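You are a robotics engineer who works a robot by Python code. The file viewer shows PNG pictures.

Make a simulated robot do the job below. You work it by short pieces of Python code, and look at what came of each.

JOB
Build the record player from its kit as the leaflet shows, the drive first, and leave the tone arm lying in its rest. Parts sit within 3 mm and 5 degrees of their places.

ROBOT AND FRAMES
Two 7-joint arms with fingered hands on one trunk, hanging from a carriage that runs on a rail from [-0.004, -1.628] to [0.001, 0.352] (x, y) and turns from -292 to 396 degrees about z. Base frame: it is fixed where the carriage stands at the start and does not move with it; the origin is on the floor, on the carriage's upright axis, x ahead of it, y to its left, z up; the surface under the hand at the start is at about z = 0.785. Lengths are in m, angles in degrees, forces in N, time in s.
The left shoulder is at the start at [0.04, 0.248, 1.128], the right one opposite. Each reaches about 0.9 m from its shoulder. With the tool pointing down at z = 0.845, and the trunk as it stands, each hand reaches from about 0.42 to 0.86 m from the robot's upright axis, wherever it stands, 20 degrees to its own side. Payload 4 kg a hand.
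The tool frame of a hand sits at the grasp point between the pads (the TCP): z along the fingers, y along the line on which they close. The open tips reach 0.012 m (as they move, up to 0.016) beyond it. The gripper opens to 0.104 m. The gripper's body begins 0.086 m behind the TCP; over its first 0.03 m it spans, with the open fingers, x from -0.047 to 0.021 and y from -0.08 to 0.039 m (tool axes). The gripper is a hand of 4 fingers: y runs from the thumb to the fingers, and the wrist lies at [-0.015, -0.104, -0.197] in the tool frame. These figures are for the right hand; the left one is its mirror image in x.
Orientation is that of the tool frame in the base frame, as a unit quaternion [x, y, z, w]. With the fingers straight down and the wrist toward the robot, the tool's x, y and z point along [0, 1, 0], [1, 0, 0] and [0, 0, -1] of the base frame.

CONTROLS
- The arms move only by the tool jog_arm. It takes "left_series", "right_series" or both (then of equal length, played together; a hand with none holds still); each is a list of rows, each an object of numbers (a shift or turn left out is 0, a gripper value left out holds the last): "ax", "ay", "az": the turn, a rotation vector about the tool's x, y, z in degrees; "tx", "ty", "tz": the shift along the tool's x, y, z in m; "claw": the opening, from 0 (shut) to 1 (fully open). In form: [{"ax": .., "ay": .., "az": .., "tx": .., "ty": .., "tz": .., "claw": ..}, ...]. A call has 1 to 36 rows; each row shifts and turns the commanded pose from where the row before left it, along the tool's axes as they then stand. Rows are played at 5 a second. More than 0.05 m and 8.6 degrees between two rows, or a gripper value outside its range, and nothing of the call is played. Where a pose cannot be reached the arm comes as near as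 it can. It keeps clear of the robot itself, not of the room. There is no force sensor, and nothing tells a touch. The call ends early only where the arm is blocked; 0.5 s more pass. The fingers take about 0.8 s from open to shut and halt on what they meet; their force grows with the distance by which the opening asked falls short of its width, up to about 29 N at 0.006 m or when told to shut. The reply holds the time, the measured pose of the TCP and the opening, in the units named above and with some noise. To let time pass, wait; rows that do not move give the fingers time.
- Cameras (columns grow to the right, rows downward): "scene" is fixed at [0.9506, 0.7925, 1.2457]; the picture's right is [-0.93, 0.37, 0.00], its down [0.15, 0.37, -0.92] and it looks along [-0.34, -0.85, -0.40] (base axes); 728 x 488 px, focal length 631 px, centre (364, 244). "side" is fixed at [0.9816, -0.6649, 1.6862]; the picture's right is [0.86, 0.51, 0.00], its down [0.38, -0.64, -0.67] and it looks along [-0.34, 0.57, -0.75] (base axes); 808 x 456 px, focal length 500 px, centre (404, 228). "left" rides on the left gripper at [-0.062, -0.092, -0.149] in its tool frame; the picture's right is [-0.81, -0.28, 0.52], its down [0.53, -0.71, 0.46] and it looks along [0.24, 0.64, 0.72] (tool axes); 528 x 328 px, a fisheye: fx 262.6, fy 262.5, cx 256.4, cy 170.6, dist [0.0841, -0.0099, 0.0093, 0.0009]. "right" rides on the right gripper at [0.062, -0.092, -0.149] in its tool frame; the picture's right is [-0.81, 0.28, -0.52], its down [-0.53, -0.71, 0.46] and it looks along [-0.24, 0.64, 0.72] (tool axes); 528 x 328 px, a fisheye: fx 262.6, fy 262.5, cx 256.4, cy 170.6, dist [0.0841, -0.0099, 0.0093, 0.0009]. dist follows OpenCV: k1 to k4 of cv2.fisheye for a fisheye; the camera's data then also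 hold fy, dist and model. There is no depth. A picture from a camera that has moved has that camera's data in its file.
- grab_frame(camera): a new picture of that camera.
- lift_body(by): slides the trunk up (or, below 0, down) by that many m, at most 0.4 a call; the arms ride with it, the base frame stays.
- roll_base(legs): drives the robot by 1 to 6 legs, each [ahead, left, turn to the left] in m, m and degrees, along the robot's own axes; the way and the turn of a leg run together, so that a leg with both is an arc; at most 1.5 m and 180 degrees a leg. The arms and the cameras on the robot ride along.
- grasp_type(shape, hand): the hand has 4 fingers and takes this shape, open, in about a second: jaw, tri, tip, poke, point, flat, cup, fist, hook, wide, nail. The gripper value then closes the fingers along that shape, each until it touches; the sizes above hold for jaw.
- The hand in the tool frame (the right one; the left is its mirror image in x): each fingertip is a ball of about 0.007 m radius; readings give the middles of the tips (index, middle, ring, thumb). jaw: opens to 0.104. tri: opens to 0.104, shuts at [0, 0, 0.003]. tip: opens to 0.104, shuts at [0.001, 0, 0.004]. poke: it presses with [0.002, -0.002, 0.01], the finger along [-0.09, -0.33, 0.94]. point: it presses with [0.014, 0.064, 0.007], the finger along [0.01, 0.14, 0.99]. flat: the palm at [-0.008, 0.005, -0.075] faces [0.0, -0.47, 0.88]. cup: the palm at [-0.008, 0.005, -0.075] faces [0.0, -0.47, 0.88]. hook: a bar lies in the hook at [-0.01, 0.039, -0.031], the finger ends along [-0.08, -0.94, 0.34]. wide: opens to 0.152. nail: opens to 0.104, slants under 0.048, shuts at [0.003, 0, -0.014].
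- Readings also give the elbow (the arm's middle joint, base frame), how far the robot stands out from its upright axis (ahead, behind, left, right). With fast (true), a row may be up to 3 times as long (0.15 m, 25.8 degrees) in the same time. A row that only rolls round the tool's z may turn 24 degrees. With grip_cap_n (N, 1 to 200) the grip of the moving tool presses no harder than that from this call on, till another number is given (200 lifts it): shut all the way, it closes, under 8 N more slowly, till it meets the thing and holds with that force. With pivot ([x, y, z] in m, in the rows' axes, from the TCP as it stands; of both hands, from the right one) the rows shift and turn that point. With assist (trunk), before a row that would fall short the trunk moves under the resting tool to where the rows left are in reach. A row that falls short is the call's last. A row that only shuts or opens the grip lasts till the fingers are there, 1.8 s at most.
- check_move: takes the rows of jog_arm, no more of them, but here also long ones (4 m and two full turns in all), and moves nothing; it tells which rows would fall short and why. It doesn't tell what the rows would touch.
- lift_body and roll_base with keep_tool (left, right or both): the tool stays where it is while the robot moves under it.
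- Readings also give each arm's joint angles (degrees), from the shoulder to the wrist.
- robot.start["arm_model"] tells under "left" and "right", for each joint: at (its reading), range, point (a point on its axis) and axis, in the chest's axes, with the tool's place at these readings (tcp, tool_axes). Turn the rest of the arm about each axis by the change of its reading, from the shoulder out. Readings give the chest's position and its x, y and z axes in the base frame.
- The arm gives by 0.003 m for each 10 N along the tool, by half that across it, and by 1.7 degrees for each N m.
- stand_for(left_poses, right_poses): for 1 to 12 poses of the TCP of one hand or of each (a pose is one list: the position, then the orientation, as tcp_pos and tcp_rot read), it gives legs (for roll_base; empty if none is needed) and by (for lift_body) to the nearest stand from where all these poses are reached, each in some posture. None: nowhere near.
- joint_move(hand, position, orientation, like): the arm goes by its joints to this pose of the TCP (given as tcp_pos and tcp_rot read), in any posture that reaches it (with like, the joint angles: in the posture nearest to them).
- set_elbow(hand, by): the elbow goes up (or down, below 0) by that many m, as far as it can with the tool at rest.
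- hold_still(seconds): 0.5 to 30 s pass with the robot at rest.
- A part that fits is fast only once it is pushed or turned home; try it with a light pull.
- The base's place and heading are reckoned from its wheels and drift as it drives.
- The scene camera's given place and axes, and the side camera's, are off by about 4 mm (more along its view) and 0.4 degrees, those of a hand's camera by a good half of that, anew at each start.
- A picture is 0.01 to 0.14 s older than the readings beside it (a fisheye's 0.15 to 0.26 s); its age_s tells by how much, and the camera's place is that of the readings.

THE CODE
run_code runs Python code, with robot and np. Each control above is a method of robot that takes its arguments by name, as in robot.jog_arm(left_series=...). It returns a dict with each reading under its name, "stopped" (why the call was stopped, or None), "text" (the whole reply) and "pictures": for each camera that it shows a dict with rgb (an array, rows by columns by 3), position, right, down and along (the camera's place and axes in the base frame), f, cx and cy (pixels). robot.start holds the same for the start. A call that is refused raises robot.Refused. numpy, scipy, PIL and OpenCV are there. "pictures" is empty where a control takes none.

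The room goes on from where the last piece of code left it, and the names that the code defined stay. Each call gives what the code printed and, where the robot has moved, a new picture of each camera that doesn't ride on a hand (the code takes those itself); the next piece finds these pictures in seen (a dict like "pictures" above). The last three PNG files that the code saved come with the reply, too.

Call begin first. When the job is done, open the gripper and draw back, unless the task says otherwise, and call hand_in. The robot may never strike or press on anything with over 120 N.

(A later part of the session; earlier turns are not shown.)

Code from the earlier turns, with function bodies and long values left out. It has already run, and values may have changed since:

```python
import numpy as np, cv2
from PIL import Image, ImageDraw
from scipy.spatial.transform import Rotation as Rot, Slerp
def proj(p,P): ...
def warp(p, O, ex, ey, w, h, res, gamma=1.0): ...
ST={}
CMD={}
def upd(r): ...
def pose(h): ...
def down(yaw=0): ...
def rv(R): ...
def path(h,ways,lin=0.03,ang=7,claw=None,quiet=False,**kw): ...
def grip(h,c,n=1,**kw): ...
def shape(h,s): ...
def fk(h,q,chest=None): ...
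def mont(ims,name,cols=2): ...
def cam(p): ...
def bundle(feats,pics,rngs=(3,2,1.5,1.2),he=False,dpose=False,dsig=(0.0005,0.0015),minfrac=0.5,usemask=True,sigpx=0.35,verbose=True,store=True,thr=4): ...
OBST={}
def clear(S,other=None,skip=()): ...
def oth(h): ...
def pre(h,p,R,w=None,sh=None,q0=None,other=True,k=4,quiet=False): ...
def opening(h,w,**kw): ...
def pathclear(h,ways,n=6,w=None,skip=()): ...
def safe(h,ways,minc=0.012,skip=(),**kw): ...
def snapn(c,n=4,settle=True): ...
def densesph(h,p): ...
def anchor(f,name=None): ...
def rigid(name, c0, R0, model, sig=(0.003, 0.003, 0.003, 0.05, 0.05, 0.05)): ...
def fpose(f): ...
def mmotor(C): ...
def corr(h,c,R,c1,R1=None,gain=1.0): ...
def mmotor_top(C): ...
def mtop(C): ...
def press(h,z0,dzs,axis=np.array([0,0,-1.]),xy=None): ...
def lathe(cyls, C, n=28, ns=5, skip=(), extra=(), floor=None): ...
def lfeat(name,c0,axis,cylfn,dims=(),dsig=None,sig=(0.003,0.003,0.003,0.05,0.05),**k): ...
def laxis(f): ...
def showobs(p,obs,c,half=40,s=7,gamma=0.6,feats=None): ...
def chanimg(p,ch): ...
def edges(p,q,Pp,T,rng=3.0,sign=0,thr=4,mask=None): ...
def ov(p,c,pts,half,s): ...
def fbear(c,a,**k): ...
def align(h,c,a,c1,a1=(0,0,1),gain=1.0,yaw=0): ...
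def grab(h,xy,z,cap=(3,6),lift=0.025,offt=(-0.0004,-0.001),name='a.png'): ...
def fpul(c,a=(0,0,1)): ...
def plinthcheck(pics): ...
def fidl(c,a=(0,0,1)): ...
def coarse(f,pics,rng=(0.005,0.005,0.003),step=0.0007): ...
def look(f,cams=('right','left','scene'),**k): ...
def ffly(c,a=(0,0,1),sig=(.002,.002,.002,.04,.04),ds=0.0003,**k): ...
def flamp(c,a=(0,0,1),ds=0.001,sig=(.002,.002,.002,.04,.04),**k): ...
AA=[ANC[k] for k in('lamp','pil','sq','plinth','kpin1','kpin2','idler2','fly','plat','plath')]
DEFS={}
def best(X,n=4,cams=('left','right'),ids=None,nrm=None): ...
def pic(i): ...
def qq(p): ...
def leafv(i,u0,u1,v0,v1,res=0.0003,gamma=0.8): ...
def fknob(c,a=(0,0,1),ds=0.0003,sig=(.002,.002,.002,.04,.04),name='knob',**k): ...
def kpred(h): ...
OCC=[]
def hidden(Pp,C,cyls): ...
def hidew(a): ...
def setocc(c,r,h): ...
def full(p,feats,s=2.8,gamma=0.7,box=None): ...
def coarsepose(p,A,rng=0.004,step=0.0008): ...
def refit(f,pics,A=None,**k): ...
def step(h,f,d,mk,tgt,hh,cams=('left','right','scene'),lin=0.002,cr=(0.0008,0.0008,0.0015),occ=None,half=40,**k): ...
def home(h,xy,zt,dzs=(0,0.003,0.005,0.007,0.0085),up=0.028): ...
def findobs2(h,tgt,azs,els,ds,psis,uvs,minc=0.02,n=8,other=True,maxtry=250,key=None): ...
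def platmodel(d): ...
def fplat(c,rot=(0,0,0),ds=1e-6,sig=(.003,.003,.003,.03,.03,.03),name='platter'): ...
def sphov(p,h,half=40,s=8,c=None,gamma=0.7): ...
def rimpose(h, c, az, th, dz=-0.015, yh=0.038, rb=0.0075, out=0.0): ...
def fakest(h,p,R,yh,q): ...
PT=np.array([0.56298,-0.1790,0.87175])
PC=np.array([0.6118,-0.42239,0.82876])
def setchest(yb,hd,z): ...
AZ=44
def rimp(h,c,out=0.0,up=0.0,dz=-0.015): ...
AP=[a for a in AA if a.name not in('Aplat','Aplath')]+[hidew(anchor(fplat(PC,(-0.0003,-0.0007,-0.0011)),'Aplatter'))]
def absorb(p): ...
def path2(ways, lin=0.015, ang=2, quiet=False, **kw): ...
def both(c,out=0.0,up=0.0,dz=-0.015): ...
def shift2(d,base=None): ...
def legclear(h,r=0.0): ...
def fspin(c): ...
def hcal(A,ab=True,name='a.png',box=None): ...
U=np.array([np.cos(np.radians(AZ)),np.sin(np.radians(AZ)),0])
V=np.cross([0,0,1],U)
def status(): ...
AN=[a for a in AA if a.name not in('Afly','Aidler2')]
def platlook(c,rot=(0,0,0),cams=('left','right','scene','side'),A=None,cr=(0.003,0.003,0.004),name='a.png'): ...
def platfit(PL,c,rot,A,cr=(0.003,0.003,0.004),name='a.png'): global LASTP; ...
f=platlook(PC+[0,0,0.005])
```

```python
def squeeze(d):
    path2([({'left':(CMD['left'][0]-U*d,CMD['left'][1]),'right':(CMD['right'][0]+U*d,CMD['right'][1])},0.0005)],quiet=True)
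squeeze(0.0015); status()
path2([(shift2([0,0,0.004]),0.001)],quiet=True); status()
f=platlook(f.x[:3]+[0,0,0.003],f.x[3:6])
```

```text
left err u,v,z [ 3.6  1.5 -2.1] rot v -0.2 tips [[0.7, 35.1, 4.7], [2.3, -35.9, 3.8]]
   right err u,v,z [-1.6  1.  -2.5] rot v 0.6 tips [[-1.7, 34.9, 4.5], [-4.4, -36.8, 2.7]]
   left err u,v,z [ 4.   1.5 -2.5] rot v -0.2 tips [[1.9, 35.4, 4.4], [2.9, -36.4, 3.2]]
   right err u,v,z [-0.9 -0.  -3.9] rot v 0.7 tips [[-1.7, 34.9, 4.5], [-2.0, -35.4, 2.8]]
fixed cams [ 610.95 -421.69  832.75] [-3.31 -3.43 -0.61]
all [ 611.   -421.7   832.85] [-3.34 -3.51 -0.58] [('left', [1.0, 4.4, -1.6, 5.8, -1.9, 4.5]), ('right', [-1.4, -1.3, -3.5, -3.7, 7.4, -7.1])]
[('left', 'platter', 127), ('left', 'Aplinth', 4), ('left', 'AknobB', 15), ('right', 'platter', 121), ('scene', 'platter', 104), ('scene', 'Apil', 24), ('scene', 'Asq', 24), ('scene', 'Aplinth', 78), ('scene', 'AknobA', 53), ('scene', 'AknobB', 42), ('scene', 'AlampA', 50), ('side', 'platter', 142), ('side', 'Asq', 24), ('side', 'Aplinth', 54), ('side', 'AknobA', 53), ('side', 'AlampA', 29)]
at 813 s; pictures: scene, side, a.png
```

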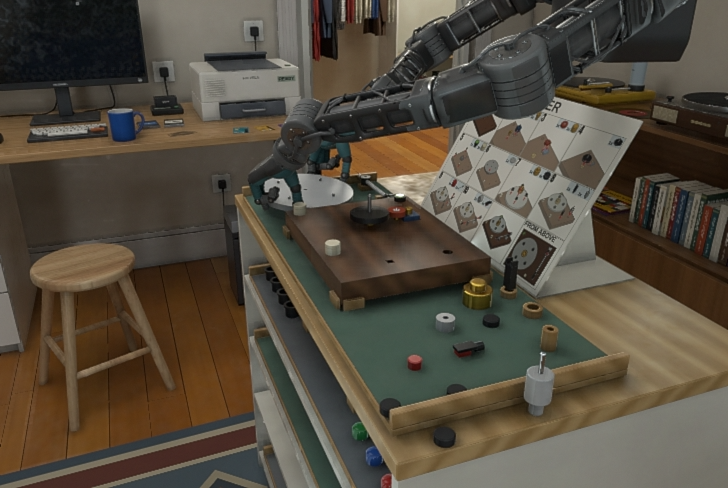

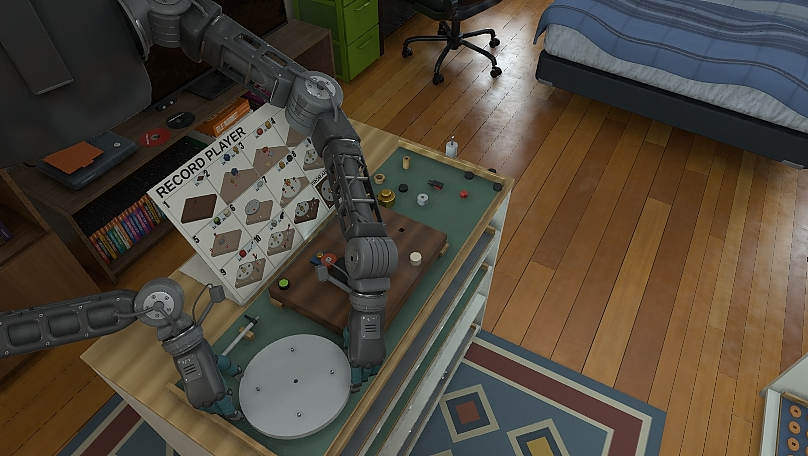

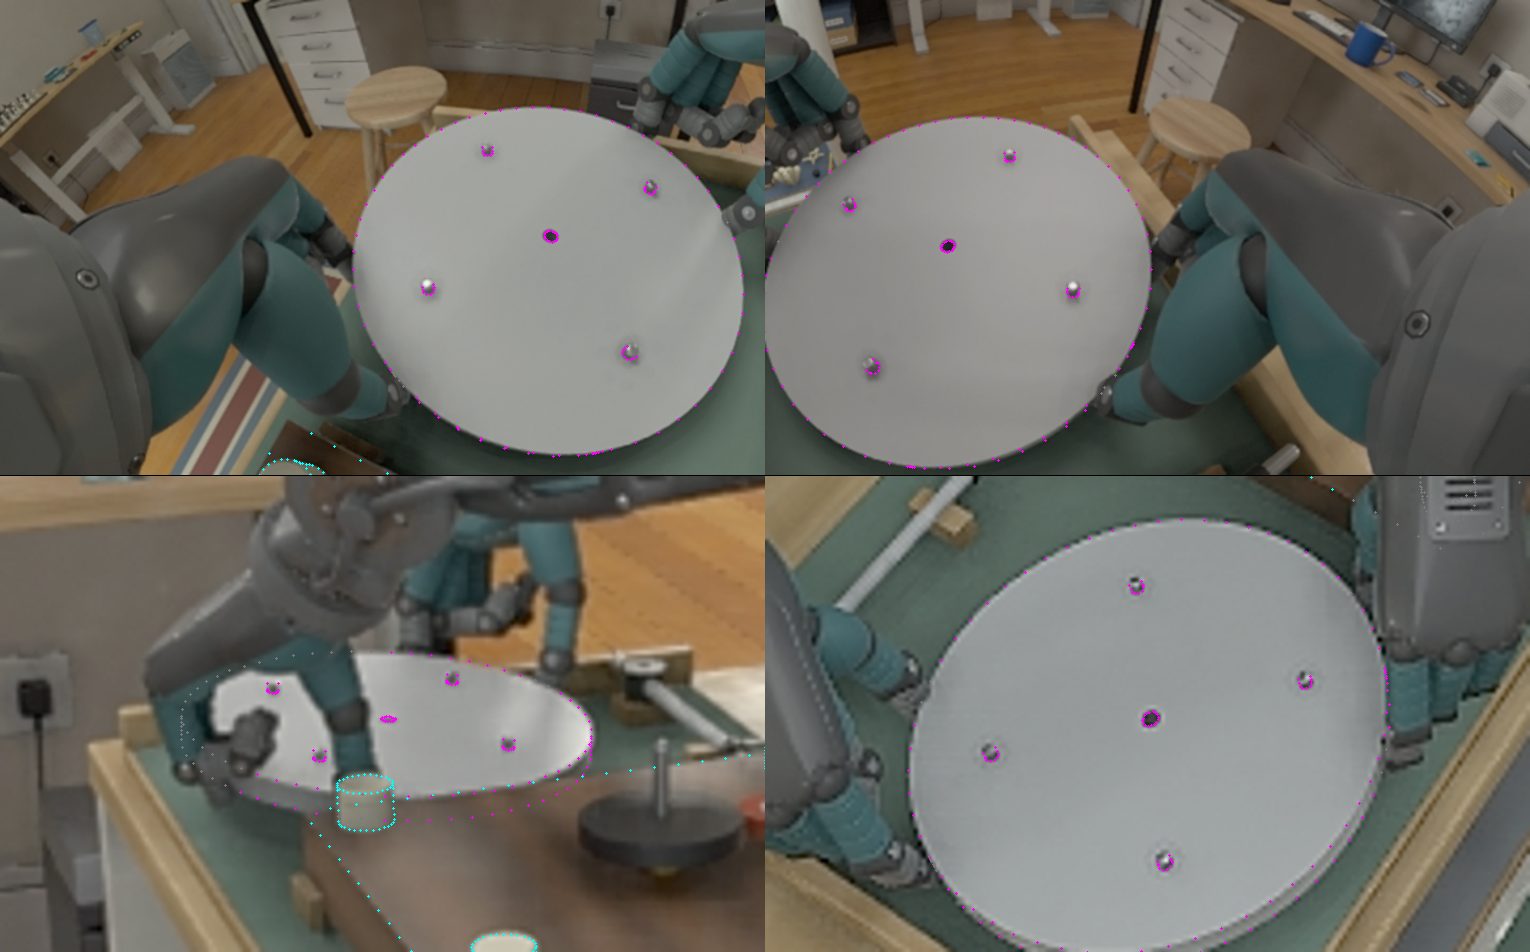

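```python
path2([(shift2([0,0,-0.010]),0.001)],quiet=True); upd(robot.hold_still(seconds=0.5))
path2([(both(PC,-0.003,0.0),0.001),(both(PC,0.002,0.0),0.001)],quiet=True)
path2([(both(PC,0.004,0.012),0.003),(both(PC,0.008,0.05),0.01)])
f=platlook(PC,(0,0,-0.005),cr=(0.002,0.002,0.002))
```

```text
left p [ 0.6915 -0.3449  0.8672] err mm [-0.2  0.4  0.1] rot [-0.2 -0.1 -0. ] w 0.0557 elb [0.4013, -0.0092, 1.1209] J [63.3, 29.9, -73.6, 58.6, 91.9, -44.8, -9.4] chz 1.247
   tips [[0.2, 34.7, 4.4], [-0.1, -36.1, 3.1]]
right p [ 0.5335 -0.4986  0.8679] err mm [1.8 1.1 0.9] rot [-0.1  0.1 -0.1] w 0.0563 elb [0.1719, -0.7529, 1.0898] J [57.0, 31.4, -83.2, 101.5, 18.5, -75.9, 115.3] chz 1.247
   tips [[-0.1, 35.0, 3.8], [-0.4, -37.0, 2.5]]
fixed cams [ 612.05 -422.25  828.61] [-0.12  0.02 -0.45]
all [ 612.05 -422.24  828.6 ] [-0.09  0.   -0.32] [('left', [0.0, 1.1, -0.6, -0.0, -0.7, -3.7]), ('right', [1.5, 0.9, -0.5, -2.8, 2.0, -3.9])]
[('left', 'platter', 130), ('left', 'AknobB', 12), ('right', 'platter', 138), ('scene', 'platter', 138), ('scene', 'Apil', 24), ('scene', 'Asq', 24), ('scene', 'Aplinth', 78), ('scene', 'AknobA', 53), ('scene', 'AknobB', 50), ('scene', 'AlampA', 48), ('side', 'platter', 153), ('side', 'Aplinth', 52), ('side', 'AknobA', 53), ('side', 'AlampA', 29)]
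at 821 s; pictures: scene, side, a.png
```

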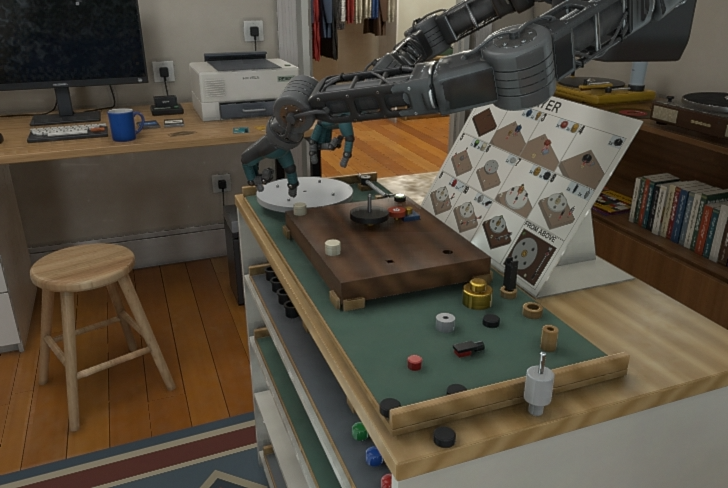

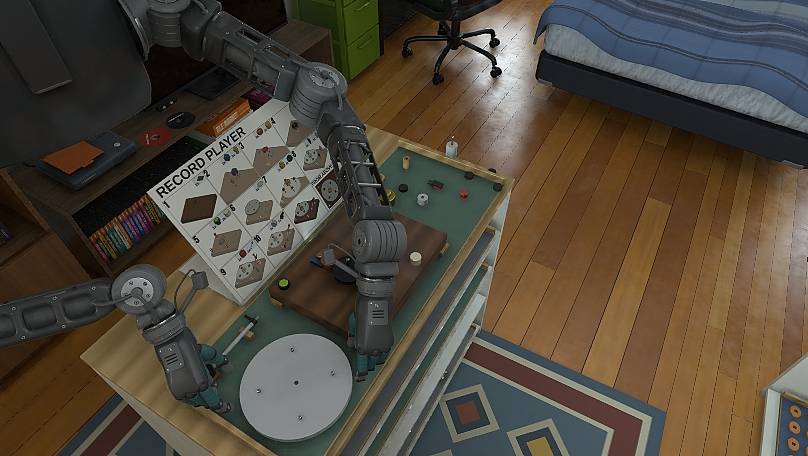

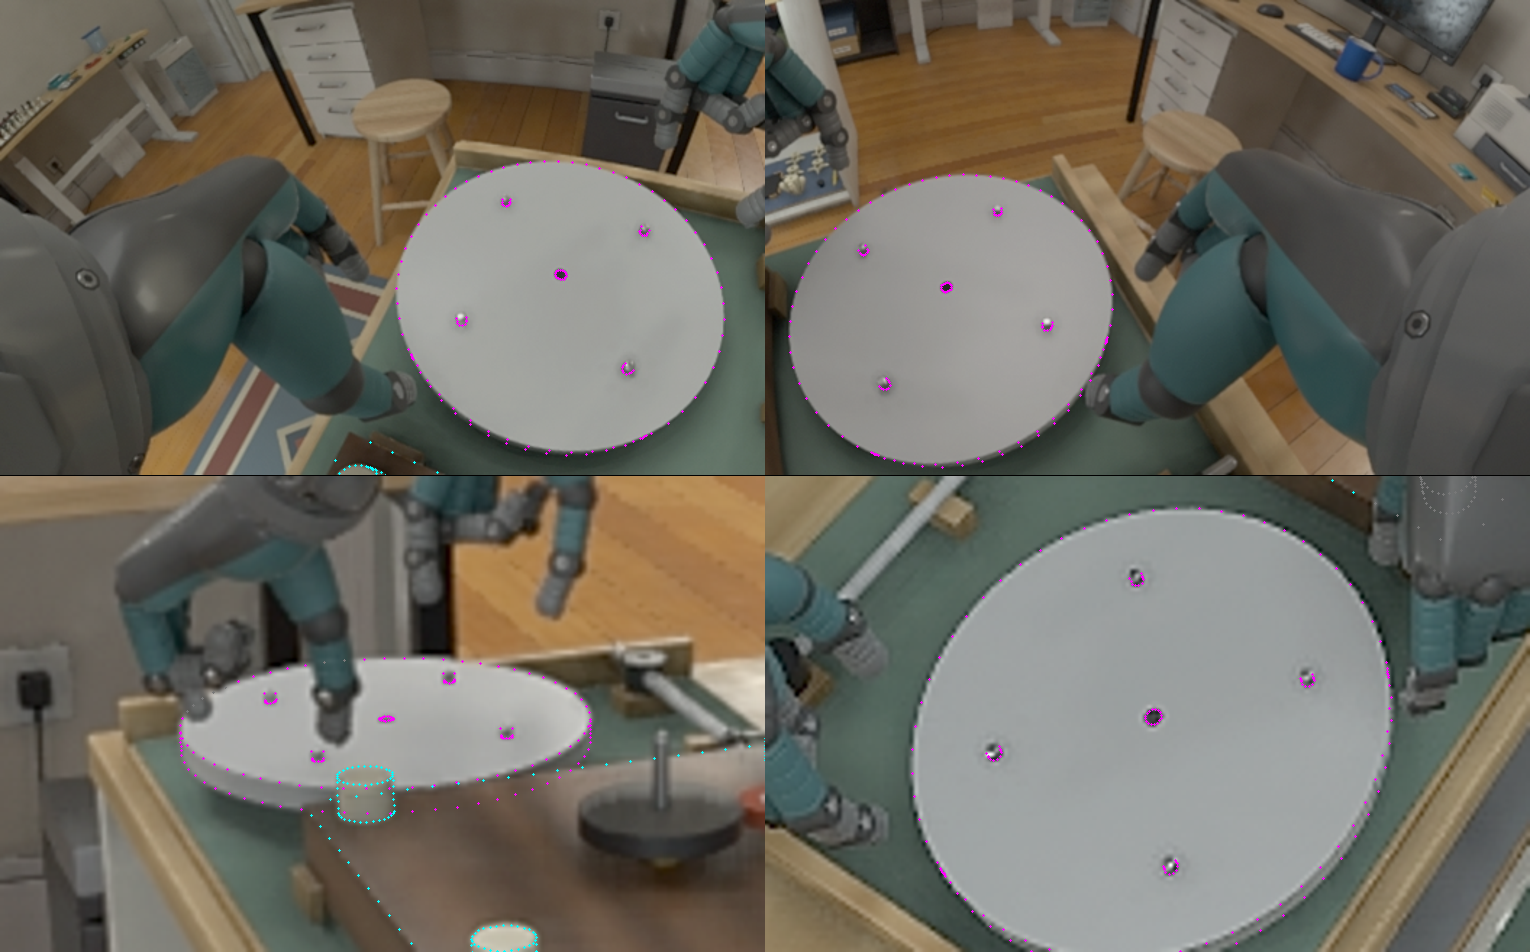

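```python
PC=np.array([0.61205,-0.42224,0.8287]); PYAW=-0.0058
path2([(shift2([0,0,0.07]),0.02)],quiet=True)
safe('right',[(np.array([0.50,-0.50,0.98]),down(10))],minc=0.03)
safe('left',[(np.array([0.66,-0.10,0.98]),down(-16))],minc=0.03)
def prof(p,h,y0=-0.08,y1=0.14,z0=-0.12,z1=0.03,x=0.0,res=0.0004):
    cp,R=p['cmd'][h]; O=cp+R@np.array([x,y1,z0]); im=Image.fromarray(warp(cam(p),O,-R[:,1],R[:,2],y1-y0,z1-z0,res,0.7)); d=ImageDraw.Draw(im)
    for y in np.arange(np.ceil(y0/0.02),y1/0.02)*0.02:
        d.text(((y1-y)/res-8,0),'%.0f'%(y*1000),fill=(255,255,0))
        for z in np.arange(np.ceil(z0/0.02),z1/0.02)*0.02:
            X,Y=(y1-y)/res,(z-z0)/res; d.line([X-2,Y,X+2,Y],fill=(255,255,0)); d.line([X,Y-2,X,Y+2],fill=(255,255,0))
    for z in np.arange(np.ceil(z0/0.02),z1/0.02)*0.02: d.text((0,(z-z0)/res-5),'%.0f'%(z*1000),fill=(255,255,0))
    for t in p['st'][h+'_fingertips']:
        X,Y=(y1-t[1])/res,(t[2]-z0)/res; r=0.007/res; d.ellipse([X-r,Y-r,X+r,Y+r],outline=(255,0,255))
    d.text((30,20),p['st'][h+'_shape'],fill=(255,0,0)); return im
ims=[]; SH={}
for s in('hook','flat','cup','wide','point','poke'):
    shape('left',s); p=snapn('scene',4); SH[s]=p; ims.append(prof(p,'left',res=0.00044))
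mont(ims,'a.png',3)
```

```text
path right ikerr 0.0000 [ 75.  41. -84. 111.  50. -65.  51.] platter 101, arm 112, armtube3 121, rail 123
right p [ 0.503  -0.4981  0.9793] err mm [ 3.   1.9 -0.7] rot [-0.2 -0.1 -0. ] w 0.0561 elb [0.1734, -0.7965, 1.1838] J [74.9, 40.6, -84.2, 110.6, 50.0, -64.9, 50.6] chz 1.2487
path left ikerr 0.0000 [ 71.  71. -78. 104.  60. -55.  40.] knobB 78, leaf 92, plinth 95, flypin 96
left p [ 0.6607 -0.0989  0.9785] err mm [ 0.7  1.1 -1.5] rot [-0.4 -0.3 -0.3] w 0.0557 elb [0.3037, 0.1832, 1.2107] J [71.4, 71.0, -79.1, 103.7, 59.9, -53.8, 39.7] chz 1.2472
left hook 0.0402 [[-0.0079, 0.0338, -0.016], [0.0098, 0.0379, -0.0097], [0.0284, 0.0353, -0.013], [-0.0495, 0.0495, -0.0413]] None
left flat 0.0 [[-0.0108, 0.0957, -0.0232], [0.011, 0.1022, -0.0153], [0.0322, 0.093, -0.0179], [-0.0411, 0.0561, -0.0456]] None
left cup 0.0599 [[-0.0191, 0.0971, -0.0247], [0.0092, 0.1074, -0.0197], [0.0376, 0.1011, -0.0278], [-0.0512, 0.0439, -0.0369]] None
left wide 0.1261 [[-0.0066, 0.084, -0.0149], [0.0114, 0.0841, -0.0131], [0.0283, 0.0836, -0.0164], [-0.0059, -0.0779, -0.0079]] None
left point 0.0002 [[-0.0145, 0.0642, -0.0014], [0.009, -0.0065, -0.0551], [0.0253, -0.0097, -0.0578], [-0.0181, 0.0327, -0.0284]] None
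left poke 0.0002 [[-0.0023, 0.0049, 0.0042], [0.0093, -0.0026, -0.0448], [0.0247, -0.0067, -0.049], [-0.0107, 0.0007, -0.0397]] None
at 834 s; pictures: scene, side, a.png
```

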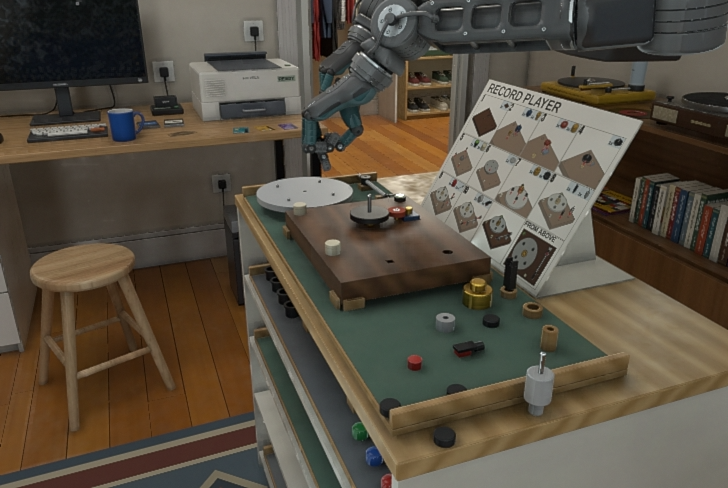

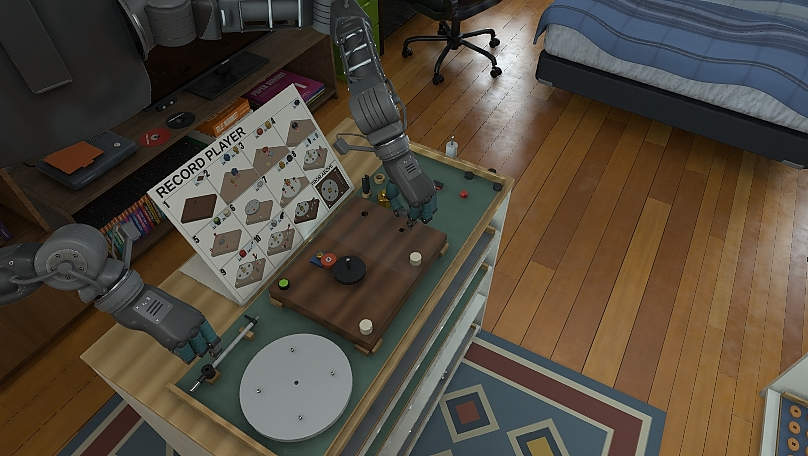

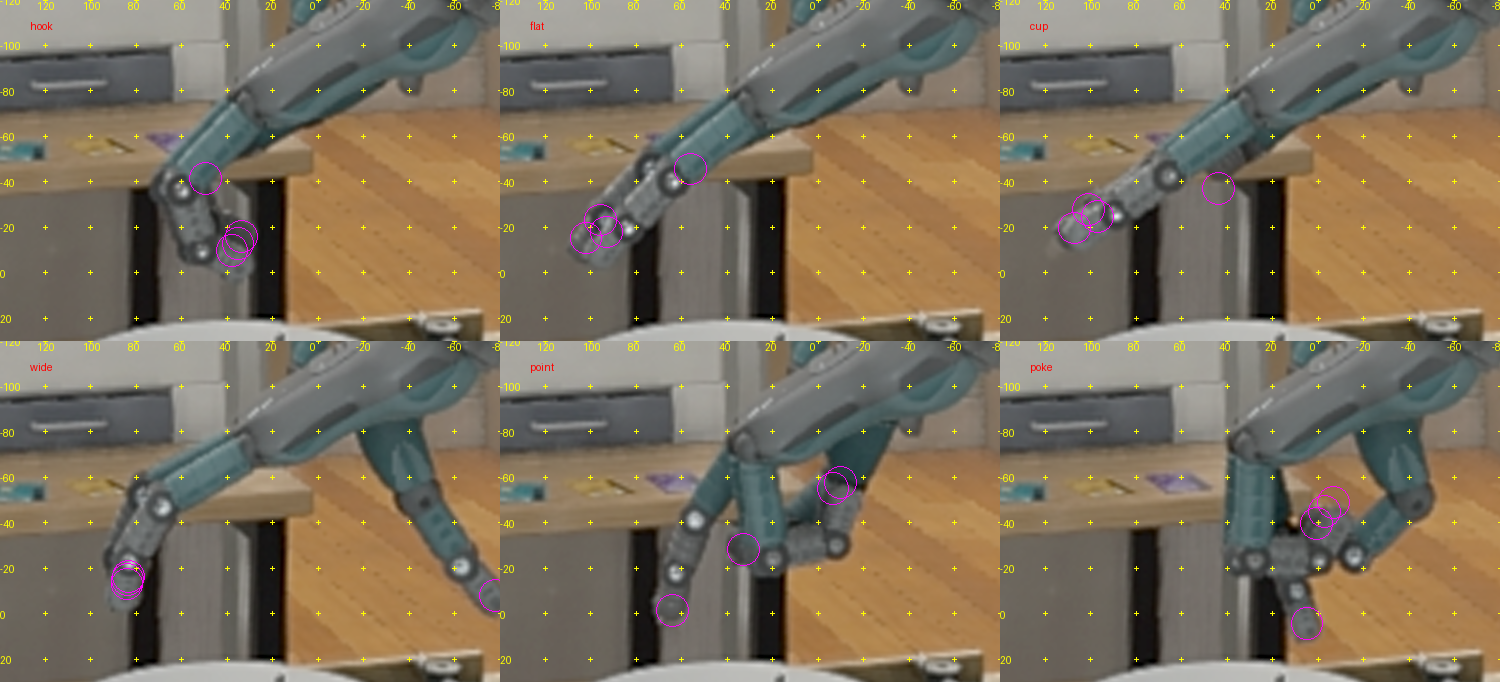

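```python
ims=[]
shape('left','nail')
for w in(0.07,0.058,0.048):
    opening('left',w); opening('left',w); p=snapn('scene',4); SH['nail%.0f'%(w*1000)]=p; ims.append(prof(p,'left',y0=-0.10,y1=0.08,res=0.00036))
shape('left','tip')
for w in(0.055,0.045,0.035):
    opening('left',w); opening('left',w); p=snapn('scene',4); SH['tip%.0f'%(w*1000)]=p; ims.append(prof(p,'left',y0=-0.10,y1=0.08,res=0.00036))
mont(ims,'a.png',3)
```

```text
left nail 0.0975 [[0.0003, 0.0566, 0.0034], [0.007, -0.0025, -0.0468], [0.0247, -0.0068, -0.0548], [-0.0019, -0.0564, 0.0024]] None
left width 0.0709 tips [[-0.0003, 0.0422, 0.0026], [0.0084, -0.0027, -0.0462], [0.0247, -0.0068, -0.0548], [0.0001, -0.0428, 0.0019]] None
left width 0.0709 tips [[-0.0003, 0.0422, 0.0026], [0.0084, -0.0027, -0.0462], [0.0247, -0.0068, -0.0548], [0.0001, -0.0428, 0.0019]] None
left width 0.0587 tips [[0.0002, 0.0371, -0.0063], [0.0078, -0.0031, -0.0468], [0.0247, -0.0068, -0.0548], [-0.0004, -0.0371, -0.0067]] None
left width 0.0587 tips [[0.0002, 0.0371, -0.0063], [0.0078, -0.0031, -0.0468], [0.0247, -0.0068, -0.0548], [-0.0004, -0.0371, -0.0067]] None
left width 0.0493 tips [[-0.0011, 0.0305, -0.0132], [0.009, -0.0031, -0.0473], [0.0247, -0.0068, -0.0548], [-0.0007, -0.0319, -0.0147]] None
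left width 0.0493 tips [[-0.0011, 0.0305, -0.0132], [0.009, -0.0031, -0.0473], [0.0247, -0.0068, -0.0548], [-0.0007, -0.0319, -0.0147]] None
left tip 0.0964 [[-0.0003, 0.0564, 0.003], [0.009, -0.0031, -0.0473], [0.0247, -0.0068, -0.0548], [-0.0018, -0.0596, 0.0022]] None
left width 0.0557 tips [[-0.0005, 0.035, 0.0035], [0.0099, -0.0046, -0.047], [0.0247, -0.0068, -0.0548], [-0.0001, -0.0369, 0.0035]] None
left width 0.0557 tips [[-0.0005, 0.035, 0.0035], [0.0099, -0.0046, -0.047], [0.0247, -0.0068, -0.0548], [-0.0001, -0.0369, 0.0035]] None
left width 0.0458 tips [[0.0005, 0.0301, 0.0048], [0.0099, -0.0046, -0.047], [0.0247, -0.0068, -0.0548], [0.0002, -0.0312, 0.0026]] None
left width 0.0457 tips [[0.0005, 0.0301, 0.0048], [0.0099, -0.0046, -0.047], [0.0247, -0.0068, -0.0548], [0.0002, -0.0312, 0.0026]] None
left width 0.0379 tips [[-0.0009, 0.0249, 0.0038], [0.0099, -0.0046, -0.047], [0.0247, -0.0068, -0.0548], [-0.0009, -0.0263, 0.0032]] None
left width 0.0381 tips [[-0.0009, 0.0249, 0.0038], [0.0099, -0.0046, -0.047], [0.0247, -0.0068, -0.0548], [-0.0009, -0.0263, 0.0032]] None
at 851 s; pictures: scene, side, a.png
```

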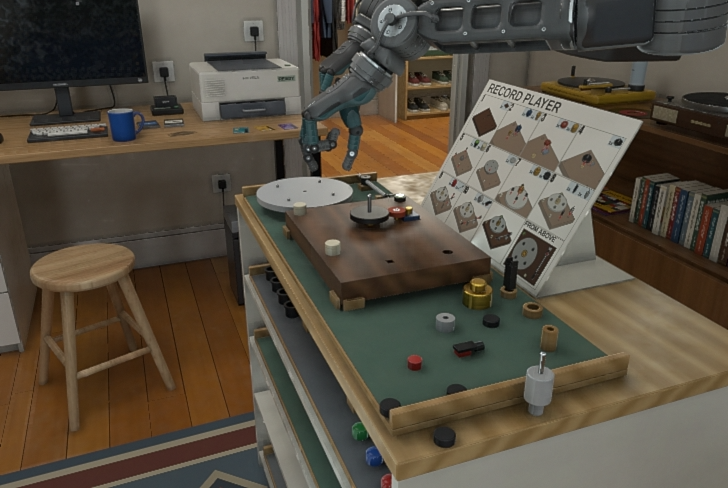

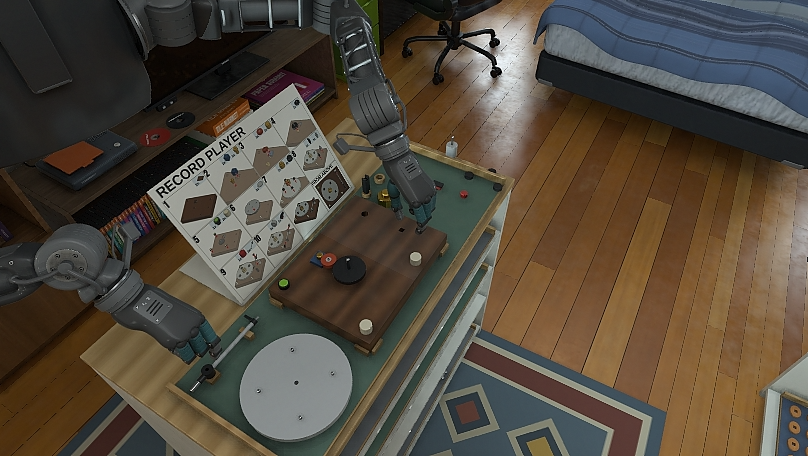

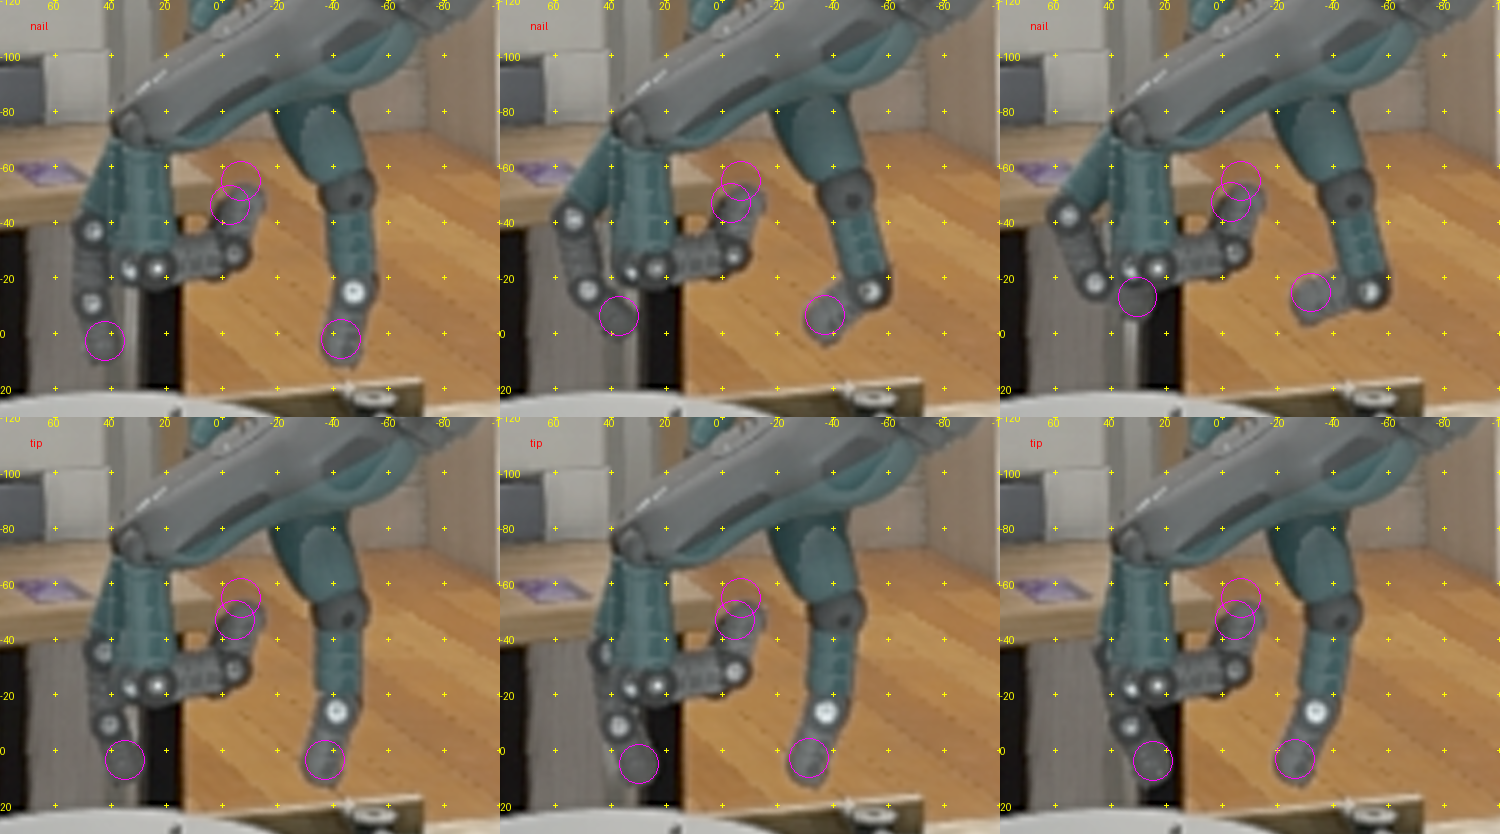

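```python
shape('left','hook'); grip('left',1.0,n=3,grip_cap_n=200)
shape('right','nail'); opening('right',0.07,grip_cap_n=200); opening('right',0.058); opening('right',0.058)
HT=np.array(ST['left_fingertips']); TT=np.array(ST['right_fingertips'])
def uvec(az): return np.array([np.cos(np.radians(az)),np.sin(np.radians(az)),0])
def hookpose(c,az,out=0.0,dz=0.0,tl=7):
    # c: top centre of the platter; dz=0: the tops of the index and ring tips touch its underside
    u=uvec(az); t=np.cross([0,0,1],u); R=Rot.from_rotvec(t*np.radians(tl)).as_matrix()@down(az)
    for i in range(3):
        d=R@(HT[2]-HT[0]); R=Rot.from_rotvec(-u*np.arctan2(d[2],d@t)).as_matrix()@R
    S=(HT[0]+HT[2])/2
    return np.asarray(c)+u*(0.0895+out)+[0,0,-0.019+dz]-R@S,R
def thumbpose(c,az,out=0.0,dz=0.0,tl=26):
    u=uvec(az); t=np.cross([0,0,1],u); R=Rot.from_rotvec(t*np.radians(tl)).as_matrix()@down(az+180)
    return np.asarray(c)+u*(0.0925+out)+[0,0,-0.0205+dz]-R@TT[3],R
def handsph(h,p,R):
    L=[]; sx=1 if h=='right' else -1
    def ln(a,b,r0,r1):
        a=np.array(a,float); b=np.array(b,float)
        for t in np.linspace(0,1,int(np.linalg.norm(b-a)/0.003)+2): L.append(list(a+(b-a)*t)+[r0+(r1-r0)*t])
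    if h=='left':
        for t,xm in zip(HT[:3],(-0.012,0.010,0.032)):
            a=t+[0,0.016,-0.002]; b=a+[0,0.008,-0.027]; ln(t,a,0.007,0.007); ln(a,b,0.007,0.0085); ln(b,[xm,0.03,-0.075],0.0085,0.01)
        t=HT[3]; ln(t,t+[0.002,-0.016,-0.009],0.008,0.008); ln(t+[0.002,-0.016,-0.009],[-0.04,0.005,-0.068],0.008,0.01); ln([-0.04,0.005,-0.068],[-0.01,-0.035,-0.095],0.011,0.018)
    else:
        t=TT[0]; a=t+[0.002,0.011,-0.011]; b=np.array([0.006,0.054,-0.042]); ln(t,a,0.007,0.007); ln(a,b,0.007,0.008); ln(b,[0.012,0.03,-0.075],0.008,0.01)
        for x,z in((-0.009,-0.026),(-0.026,-0.029)): ln([x,0.03,-0.075],[x,0.029,z],0.009,0.008); ln([x,0.029,z],[x,-0.002,z-0.004],0.008,0.007)
        t=TT[3]; a=t+[0,-0.015,-0.0105]; b=np.array([0,-0.046,-0.05]); ln(t,a,0.0078,0.008); ln(a,b,0.008,0.0095); ln(b,[-0.004,-0.034,-0.088],0.011,0.016)
    for x in(0.005,-0.025): ln([x*sx,0.022,-0.082],[x*sx,-0.06,-0.125],0.016,0.022)
    ln([-0.015*sx,-0.07,-0.14],[-0.015*sx,-0.104,-0.197],0.035,0.045); L.append([0.062*sx,-0.095,-0.155,0.026])
    L=np.array(L); return np.c_[p+L[:,:3]@R.T,L[:,3]]
def platdist(S,c):
    X=S[:,:3]-c; rr=np.hypot(X[:,0],X[:,1]); return np.hypot(np.clip(rr-0.1003,0,None),X[:,2]-np.clip(X[:,2],-0.012,0))-S[:,3]
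OBST.pop('platter',None)
for nm,c,azl,out,dz in(('pick out',PC,42,0.02,-0.0015),('pick',PC,52,0,-0.0015),('place',PT,52,0,-0.001),('place out',PT,65,0.02,-0.001)):
    pl=hookpose(c,azl,out,dz); pr=thumbpose(c,-128,out*0.85,dz); S={'left':handsph('left',*pl),'right':handsph('right',*pr)}; print(nm)
    for h,pp in(('left',pl),('right',pr)):
        cl=clear(S[h],S[oth(h)]); s,c2=pre(h,*pp,sh='tip',w=0.05,other=False,quiet=True,q0=[65,30,-85,80,0,-70,120] if h=='left' else None)
        print('  ',h,np.round(s[0]),'e%.1f'%(s[1]*1000),'leaf %.0f'%(c2['leaf']*1000),sorted([(round(v*1000,1),k) for k,v in cl.items()])[:4],'other %.0f'%(cl['other']*1000),'platter %.1f'%(platdist(S[h],c).min()*1000))
```

```text
left hook 0.0402 [[-0.0088, 0.0347, -0.0147], [0.0109, 0.0398, -0.0082], [0.028, 0.0332, -0.0156], [-0.0489, 0.0486, -0.0421]] None
left width 0.0397 tips [[-0.0078, 0.0334, -0.0173], [0.011, 0.0369, -0.0093], [0.0279, 0.0313, -0.0161], [-0.0487, 0.0471, -0.0424]] None
right nail 0.094 [[0.0002, 0.0537, 0.0036], [-0.0093, -0.0043, -0.0468], [-0.0248, -0.0068, -0.0556], [0.0008, -0.0582, 0.0014]] None
right width 0.0717 tips [[-0.0005, 0.0416, 0.0035], [-0.0084, -0.0038, -0.0477], [-0.0248, -0.0068, -0.0556], [0.0017, -0.0427, 0.0028]] None
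right width 0.0584 tips [[-0.0003, 0.0367, -0.0064], [-0.0087, -0.0034, -0.0469], [-0.0245, -0.009, -0.0547], [0.0004, -0.0359, -0.0071]] None
right width 0.0584 tips [[-0.0003, 0.0367, -0.0064], [-0.0087, -0.0034, -0.0469], [-0.0245, -0.009, -0.0547], [0.0004, -0.0359, -0.0071]] None
pick out
   left [ 61.  -2. -71.  34.  27. -81.  97.] e0.0 leaf 46 [(np.float64(-2.2), 'mat'), (np.float64(7.8), 'table'), (np.float64(19.6), 'plinth'), (np.float64(38.8), 'knobB')] other 51 platter 5.8
   right [  76.   29. -119.   72.   25.   20.   53.] e0.0 leaf 213 [(np.float64(3.0), 'rail'), (np.float64(3.4), 'mat'), (np.float64(13.4), 'table'), (np.float64(51.0), 'other')] other 51 platter 2.2
pick
   left [ 60.  -4. -69.  34.  26. -87. 107.] e0.0 leaf 42 [(np.float64(-2.2), 'mat'), (np.float64(7.8), 'table'), (np.float64(18.0), 'plinth'), (np.float64(28.8), 'knobB')] other 29 platter 1.3
   right [  76.   26. -119.   69.   25.   20.   54.] e0.0 leaf 205 [(np.float64(3.4), 'mat'), (np.float64(13.4), 'table'), (np.float64(15.8), 'rail'), (np.float64(28.9), 'other')] other 29 platter 0.8
place
   left [ 57.  48. -78.  94.  41. -93. 115.] e0.0 leaf 56 [(np.float64(-1.6), 'plinth'), (np.float64(11.4), 'knobA'), (np.float64(28.9), 'other'), (np.float64(41.1), 'flypin')] other 29 platter 1.0
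   right [ 61.  11. -95.  82.  34. -15.  32.] e0.0 leaf 52 [(np.float64(4.0), 'plinth'), (np.float64(12.5), 'flypin'), (np.float64(13.0), 'lamp'), (np.float64(14.4), 'fly')] other 29 platter 0.3
place out
   left [ 56.  49. -74.  92.  43. -98. 123.] e0.0 leaf 53 [(np.float64(-1.6), 'plinth'), (np.float64(9.9), 'knobA'), (np.float64(41.4), 'mat'), (np.float64(50.1), 'other')] other 50 platter 5.5
   right [ 61.  14. -95.  86.  32. -16.  33.] e0.0 leaf 43 [(np.float64(4.0), 'plinth'), (np.float64(4.2), 'lamp'), (np.float64(16.3), 'fly'), (np.float64(29.0), 'flypin')] other 50 platter 2.7
at 858 s; pictures: scene, side
```

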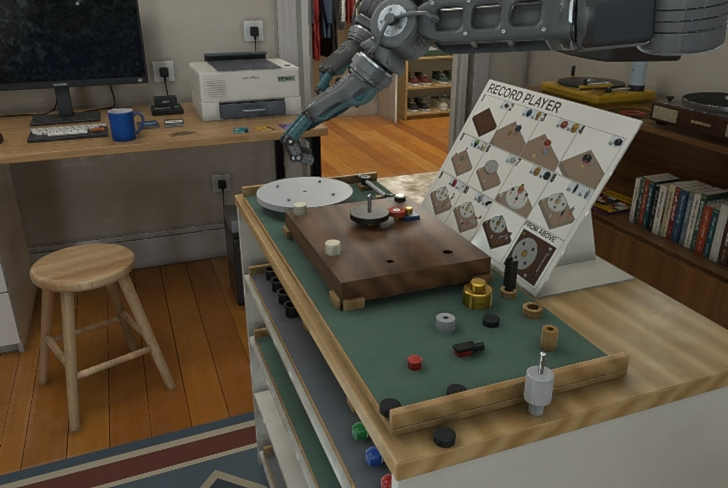

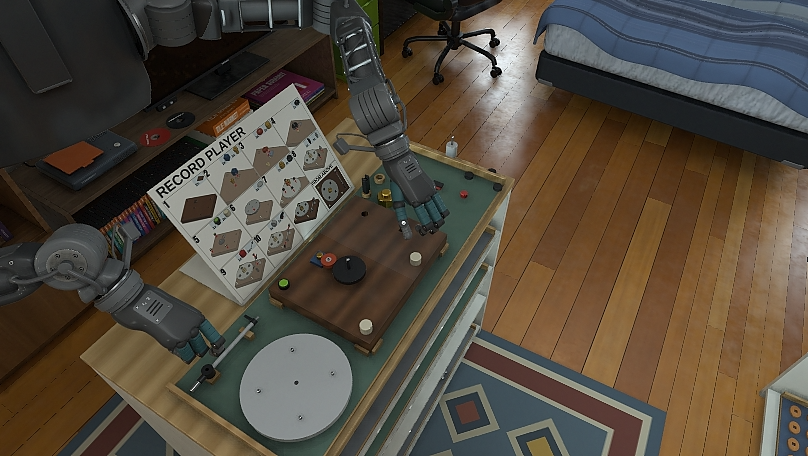

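```python
def hb(c,azl=52,outl=0.0,outr=0.0,dzl=0.0,dzr=0.0,up=0.0,azr=-128):
    return {'left':hookpose(c,azl,outl,dzl+up),'right':thumbpose(c,azr,outr,dzr+up)}
A_=hb(PC,52,0,0,up=0.11)
safe('right',[(A_['right'][0]+[-0.02,-0.02,0.02],A_['right'][1]),A_['right']],minc=0.03,lin=0.02,ang=5)
Wl=[(np.array([0.66,-0.2,0.97]),down(20)),(A_['left'][0]+[0.02,0.03,0.02],A_['left'][1]),A_['left']]
pathclear('left',Wl)
path('left',Wl[:2],lin=0.02,ang=5); path('left',Wl[2:],lin=0.01)
B_=hb(PT,52,0,0,up=0.067)
for t in np.linspace(0,1,6)[1:]:
    path2([({h:(A_[h][0]*(1-t)+B_[h][0]*t,A_[h][1]) for h in CMD},0.012)],quiet=True)
    print(np.round(ST['left_joint angles']),np.round(ST['right_joint angles']),[round(legclear(h),3) for h in CMD],[np.round((pose(h)[0]-CMD[h][0])*1000,1) for h in CMD],ST['clock'])
```

```text
path right ikerr 0.0000 [ 57.  36. -72.  84. 105. -30. -47.] rail 95, arm 107, armtube3 108, mat 109
right p [ 0.5784 -0.4649  0.9287] err mm [1.2 2.6 1.1] rot [-0.2 -0.  -0.1] w 0.0584 elb [0.1727, -0.775, 1.1193] J [61.5, 36.0, -78.1, 83.8, 109.7, -27.2, -48.1] chz 1.247
path left ikerr 0.0000 [ 72.   6. -79.  53.  43. -99. 112.] other 13, knobB 64, plinth 73, leaf 85
left p [ 0.6737 -0.3529  0.9267] err mm [-0.1  1.7 -0.1] rot [ 0.2 -0.3 -0.1] w 0.0397 elb [0.413, -0.1246, 1.1553] J [72.8, 10.2, -77.3, 55.8, 42.8, -99.9, 108.7] chz 1.2457
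left p [ 0.6533 -0.384   0.906 ] err mm [-0.5  0.6 -0.8] rot [ 0.1 -0.2 -0.2] w 0.0397 elb [0.4025, -0.146, 1.149] J [71.8, 6.0, -79.4, 53.4, 43.1, -99.1, 111.8] chz 1.2456
[  70.   16.  -78.   68.   43. -102.  114.] [ 66.  34. -85.  88. 101. -21. -35.] [np.float64(0.145), np.float64(0.309)] [array([ 0.7,  1.1, -0.1]), array([ 3.1,  1.4, -1.2])] 867.9
[  68.   26.  -78.   78.   44. -103.  115.] [ 70.  30. -93.  90.  87. -15. -16.] [np.float64(0.143), np.float64(0.269)] [array([ 0.3,  0.4, -1.1]), array([ 2.4,  2.6, -1.2])] 869.4
[  66.   34.  -77.   87.   44. -103.  115.] [ 69.  25. -92.  91.  66. -17.   4.] [np.float64(0.14), np.float64(0.234)] [array([-0.9,  0.1, -0.3]), array([2.9, 0.5, 1.7])] 870.8
[  65.   43.  -77.   94.   45. -102.  115.] [ 64.  19. -87.  91.  53. -22.  13.] [np.float64(0.139), np.float64(0.2)] [array([ 0.3, -0.2, -1.1]), array([2.5, 0.6, 0.5])] 872.4
[  63.   51.  -76.  100.   45. -100.  113.] [ 60.  13. -84.  89.  44. -27.  18.] [np.float64(0.138), np.float64(0.17)] [array([-0.9, -0.2, -0.9]), array([ 2.5,  2.1, -0. ])] 873.9
at 874 s; pictures: scene, side
```

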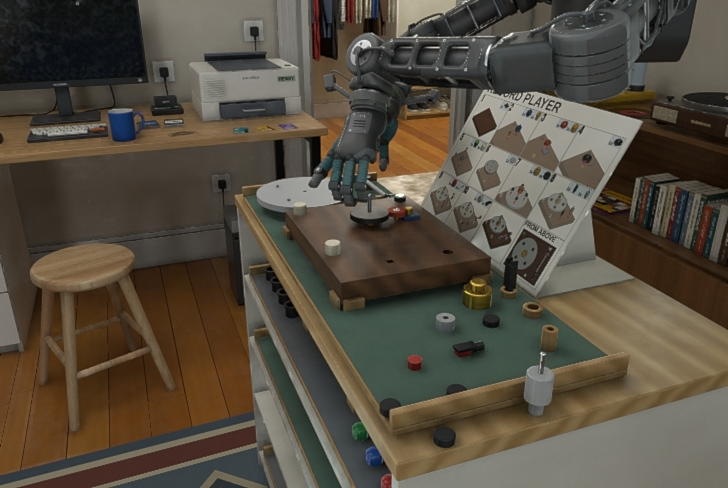

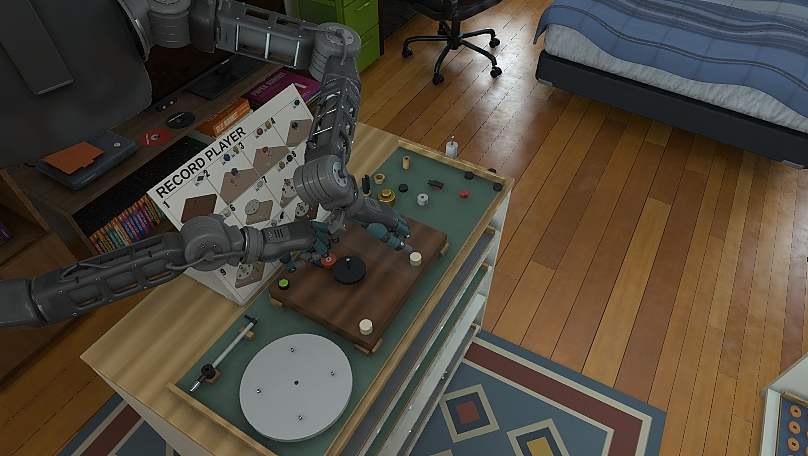

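```python
OCC[:]=[]
_dens0=densesph
def densesph(h,p):
    st=p['st']
    if (h=='left' and st[h+'_shape']=='hook') or (h=='right' and st[h+'_shape']=='nail' and st[h+'_width']>0.052):
        cp,R=p['cmd'][h]; S=handsph(h,cp,R); S[:,3]+=0.001
        if p['cam']==h: return S[:-1]
        pts=fk(h,st[h+'_joint angles'],(np.array(st['chest position']),np.array(st['chest axes']).T))[2]; t=np.linspace(0,1,20)[:,None]
        return np.r_[S,np.c_[pts[5]+t*(pts[3]-pts[5]),np.full(20,0.05)],np.c_[pts[3]+t*(pts[1]-pts[3]),np.full(20,0.06)]]
    return _dens0(h,p)
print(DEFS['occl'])
PL=hcal(AA,ab=False,name='b.png')
path2([(A_,0.015)],quiet=True)
path2([(hb(PC,52,0.022,0.02,up=0.09),0.01),(hb(PC,44,0.022,0.02,up=0.05,azr=-131),0.008)],ang=1.5)
AP=[a for a in AA if a.name not in('Aplat','Aplath')]+[hidew(anchor(fplat(PC,(0,0,PYAW)),'Aplatter'))]
PL=hcal(AP,ab=True,name='a.png')
```

```text
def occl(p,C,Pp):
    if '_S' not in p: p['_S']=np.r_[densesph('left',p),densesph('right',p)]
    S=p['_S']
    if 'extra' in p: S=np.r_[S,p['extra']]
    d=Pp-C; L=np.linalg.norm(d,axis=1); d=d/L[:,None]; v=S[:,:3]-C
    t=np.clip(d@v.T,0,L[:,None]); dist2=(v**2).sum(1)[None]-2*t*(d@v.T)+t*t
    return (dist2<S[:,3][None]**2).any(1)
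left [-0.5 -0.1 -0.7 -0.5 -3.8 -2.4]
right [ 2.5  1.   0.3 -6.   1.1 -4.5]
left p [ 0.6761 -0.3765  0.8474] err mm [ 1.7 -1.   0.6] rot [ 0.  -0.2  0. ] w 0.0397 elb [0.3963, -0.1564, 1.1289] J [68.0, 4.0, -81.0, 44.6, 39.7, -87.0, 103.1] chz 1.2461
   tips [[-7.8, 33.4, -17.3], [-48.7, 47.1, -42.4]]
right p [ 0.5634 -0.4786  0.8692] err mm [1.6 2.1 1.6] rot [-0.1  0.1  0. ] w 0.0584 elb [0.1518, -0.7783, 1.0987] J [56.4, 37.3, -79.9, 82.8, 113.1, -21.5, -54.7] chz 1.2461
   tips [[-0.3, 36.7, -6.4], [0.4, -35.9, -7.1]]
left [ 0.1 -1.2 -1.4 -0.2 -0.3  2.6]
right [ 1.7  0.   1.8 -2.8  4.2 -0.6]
at 881 s; pictures: scene, side, b.png, a.png
```

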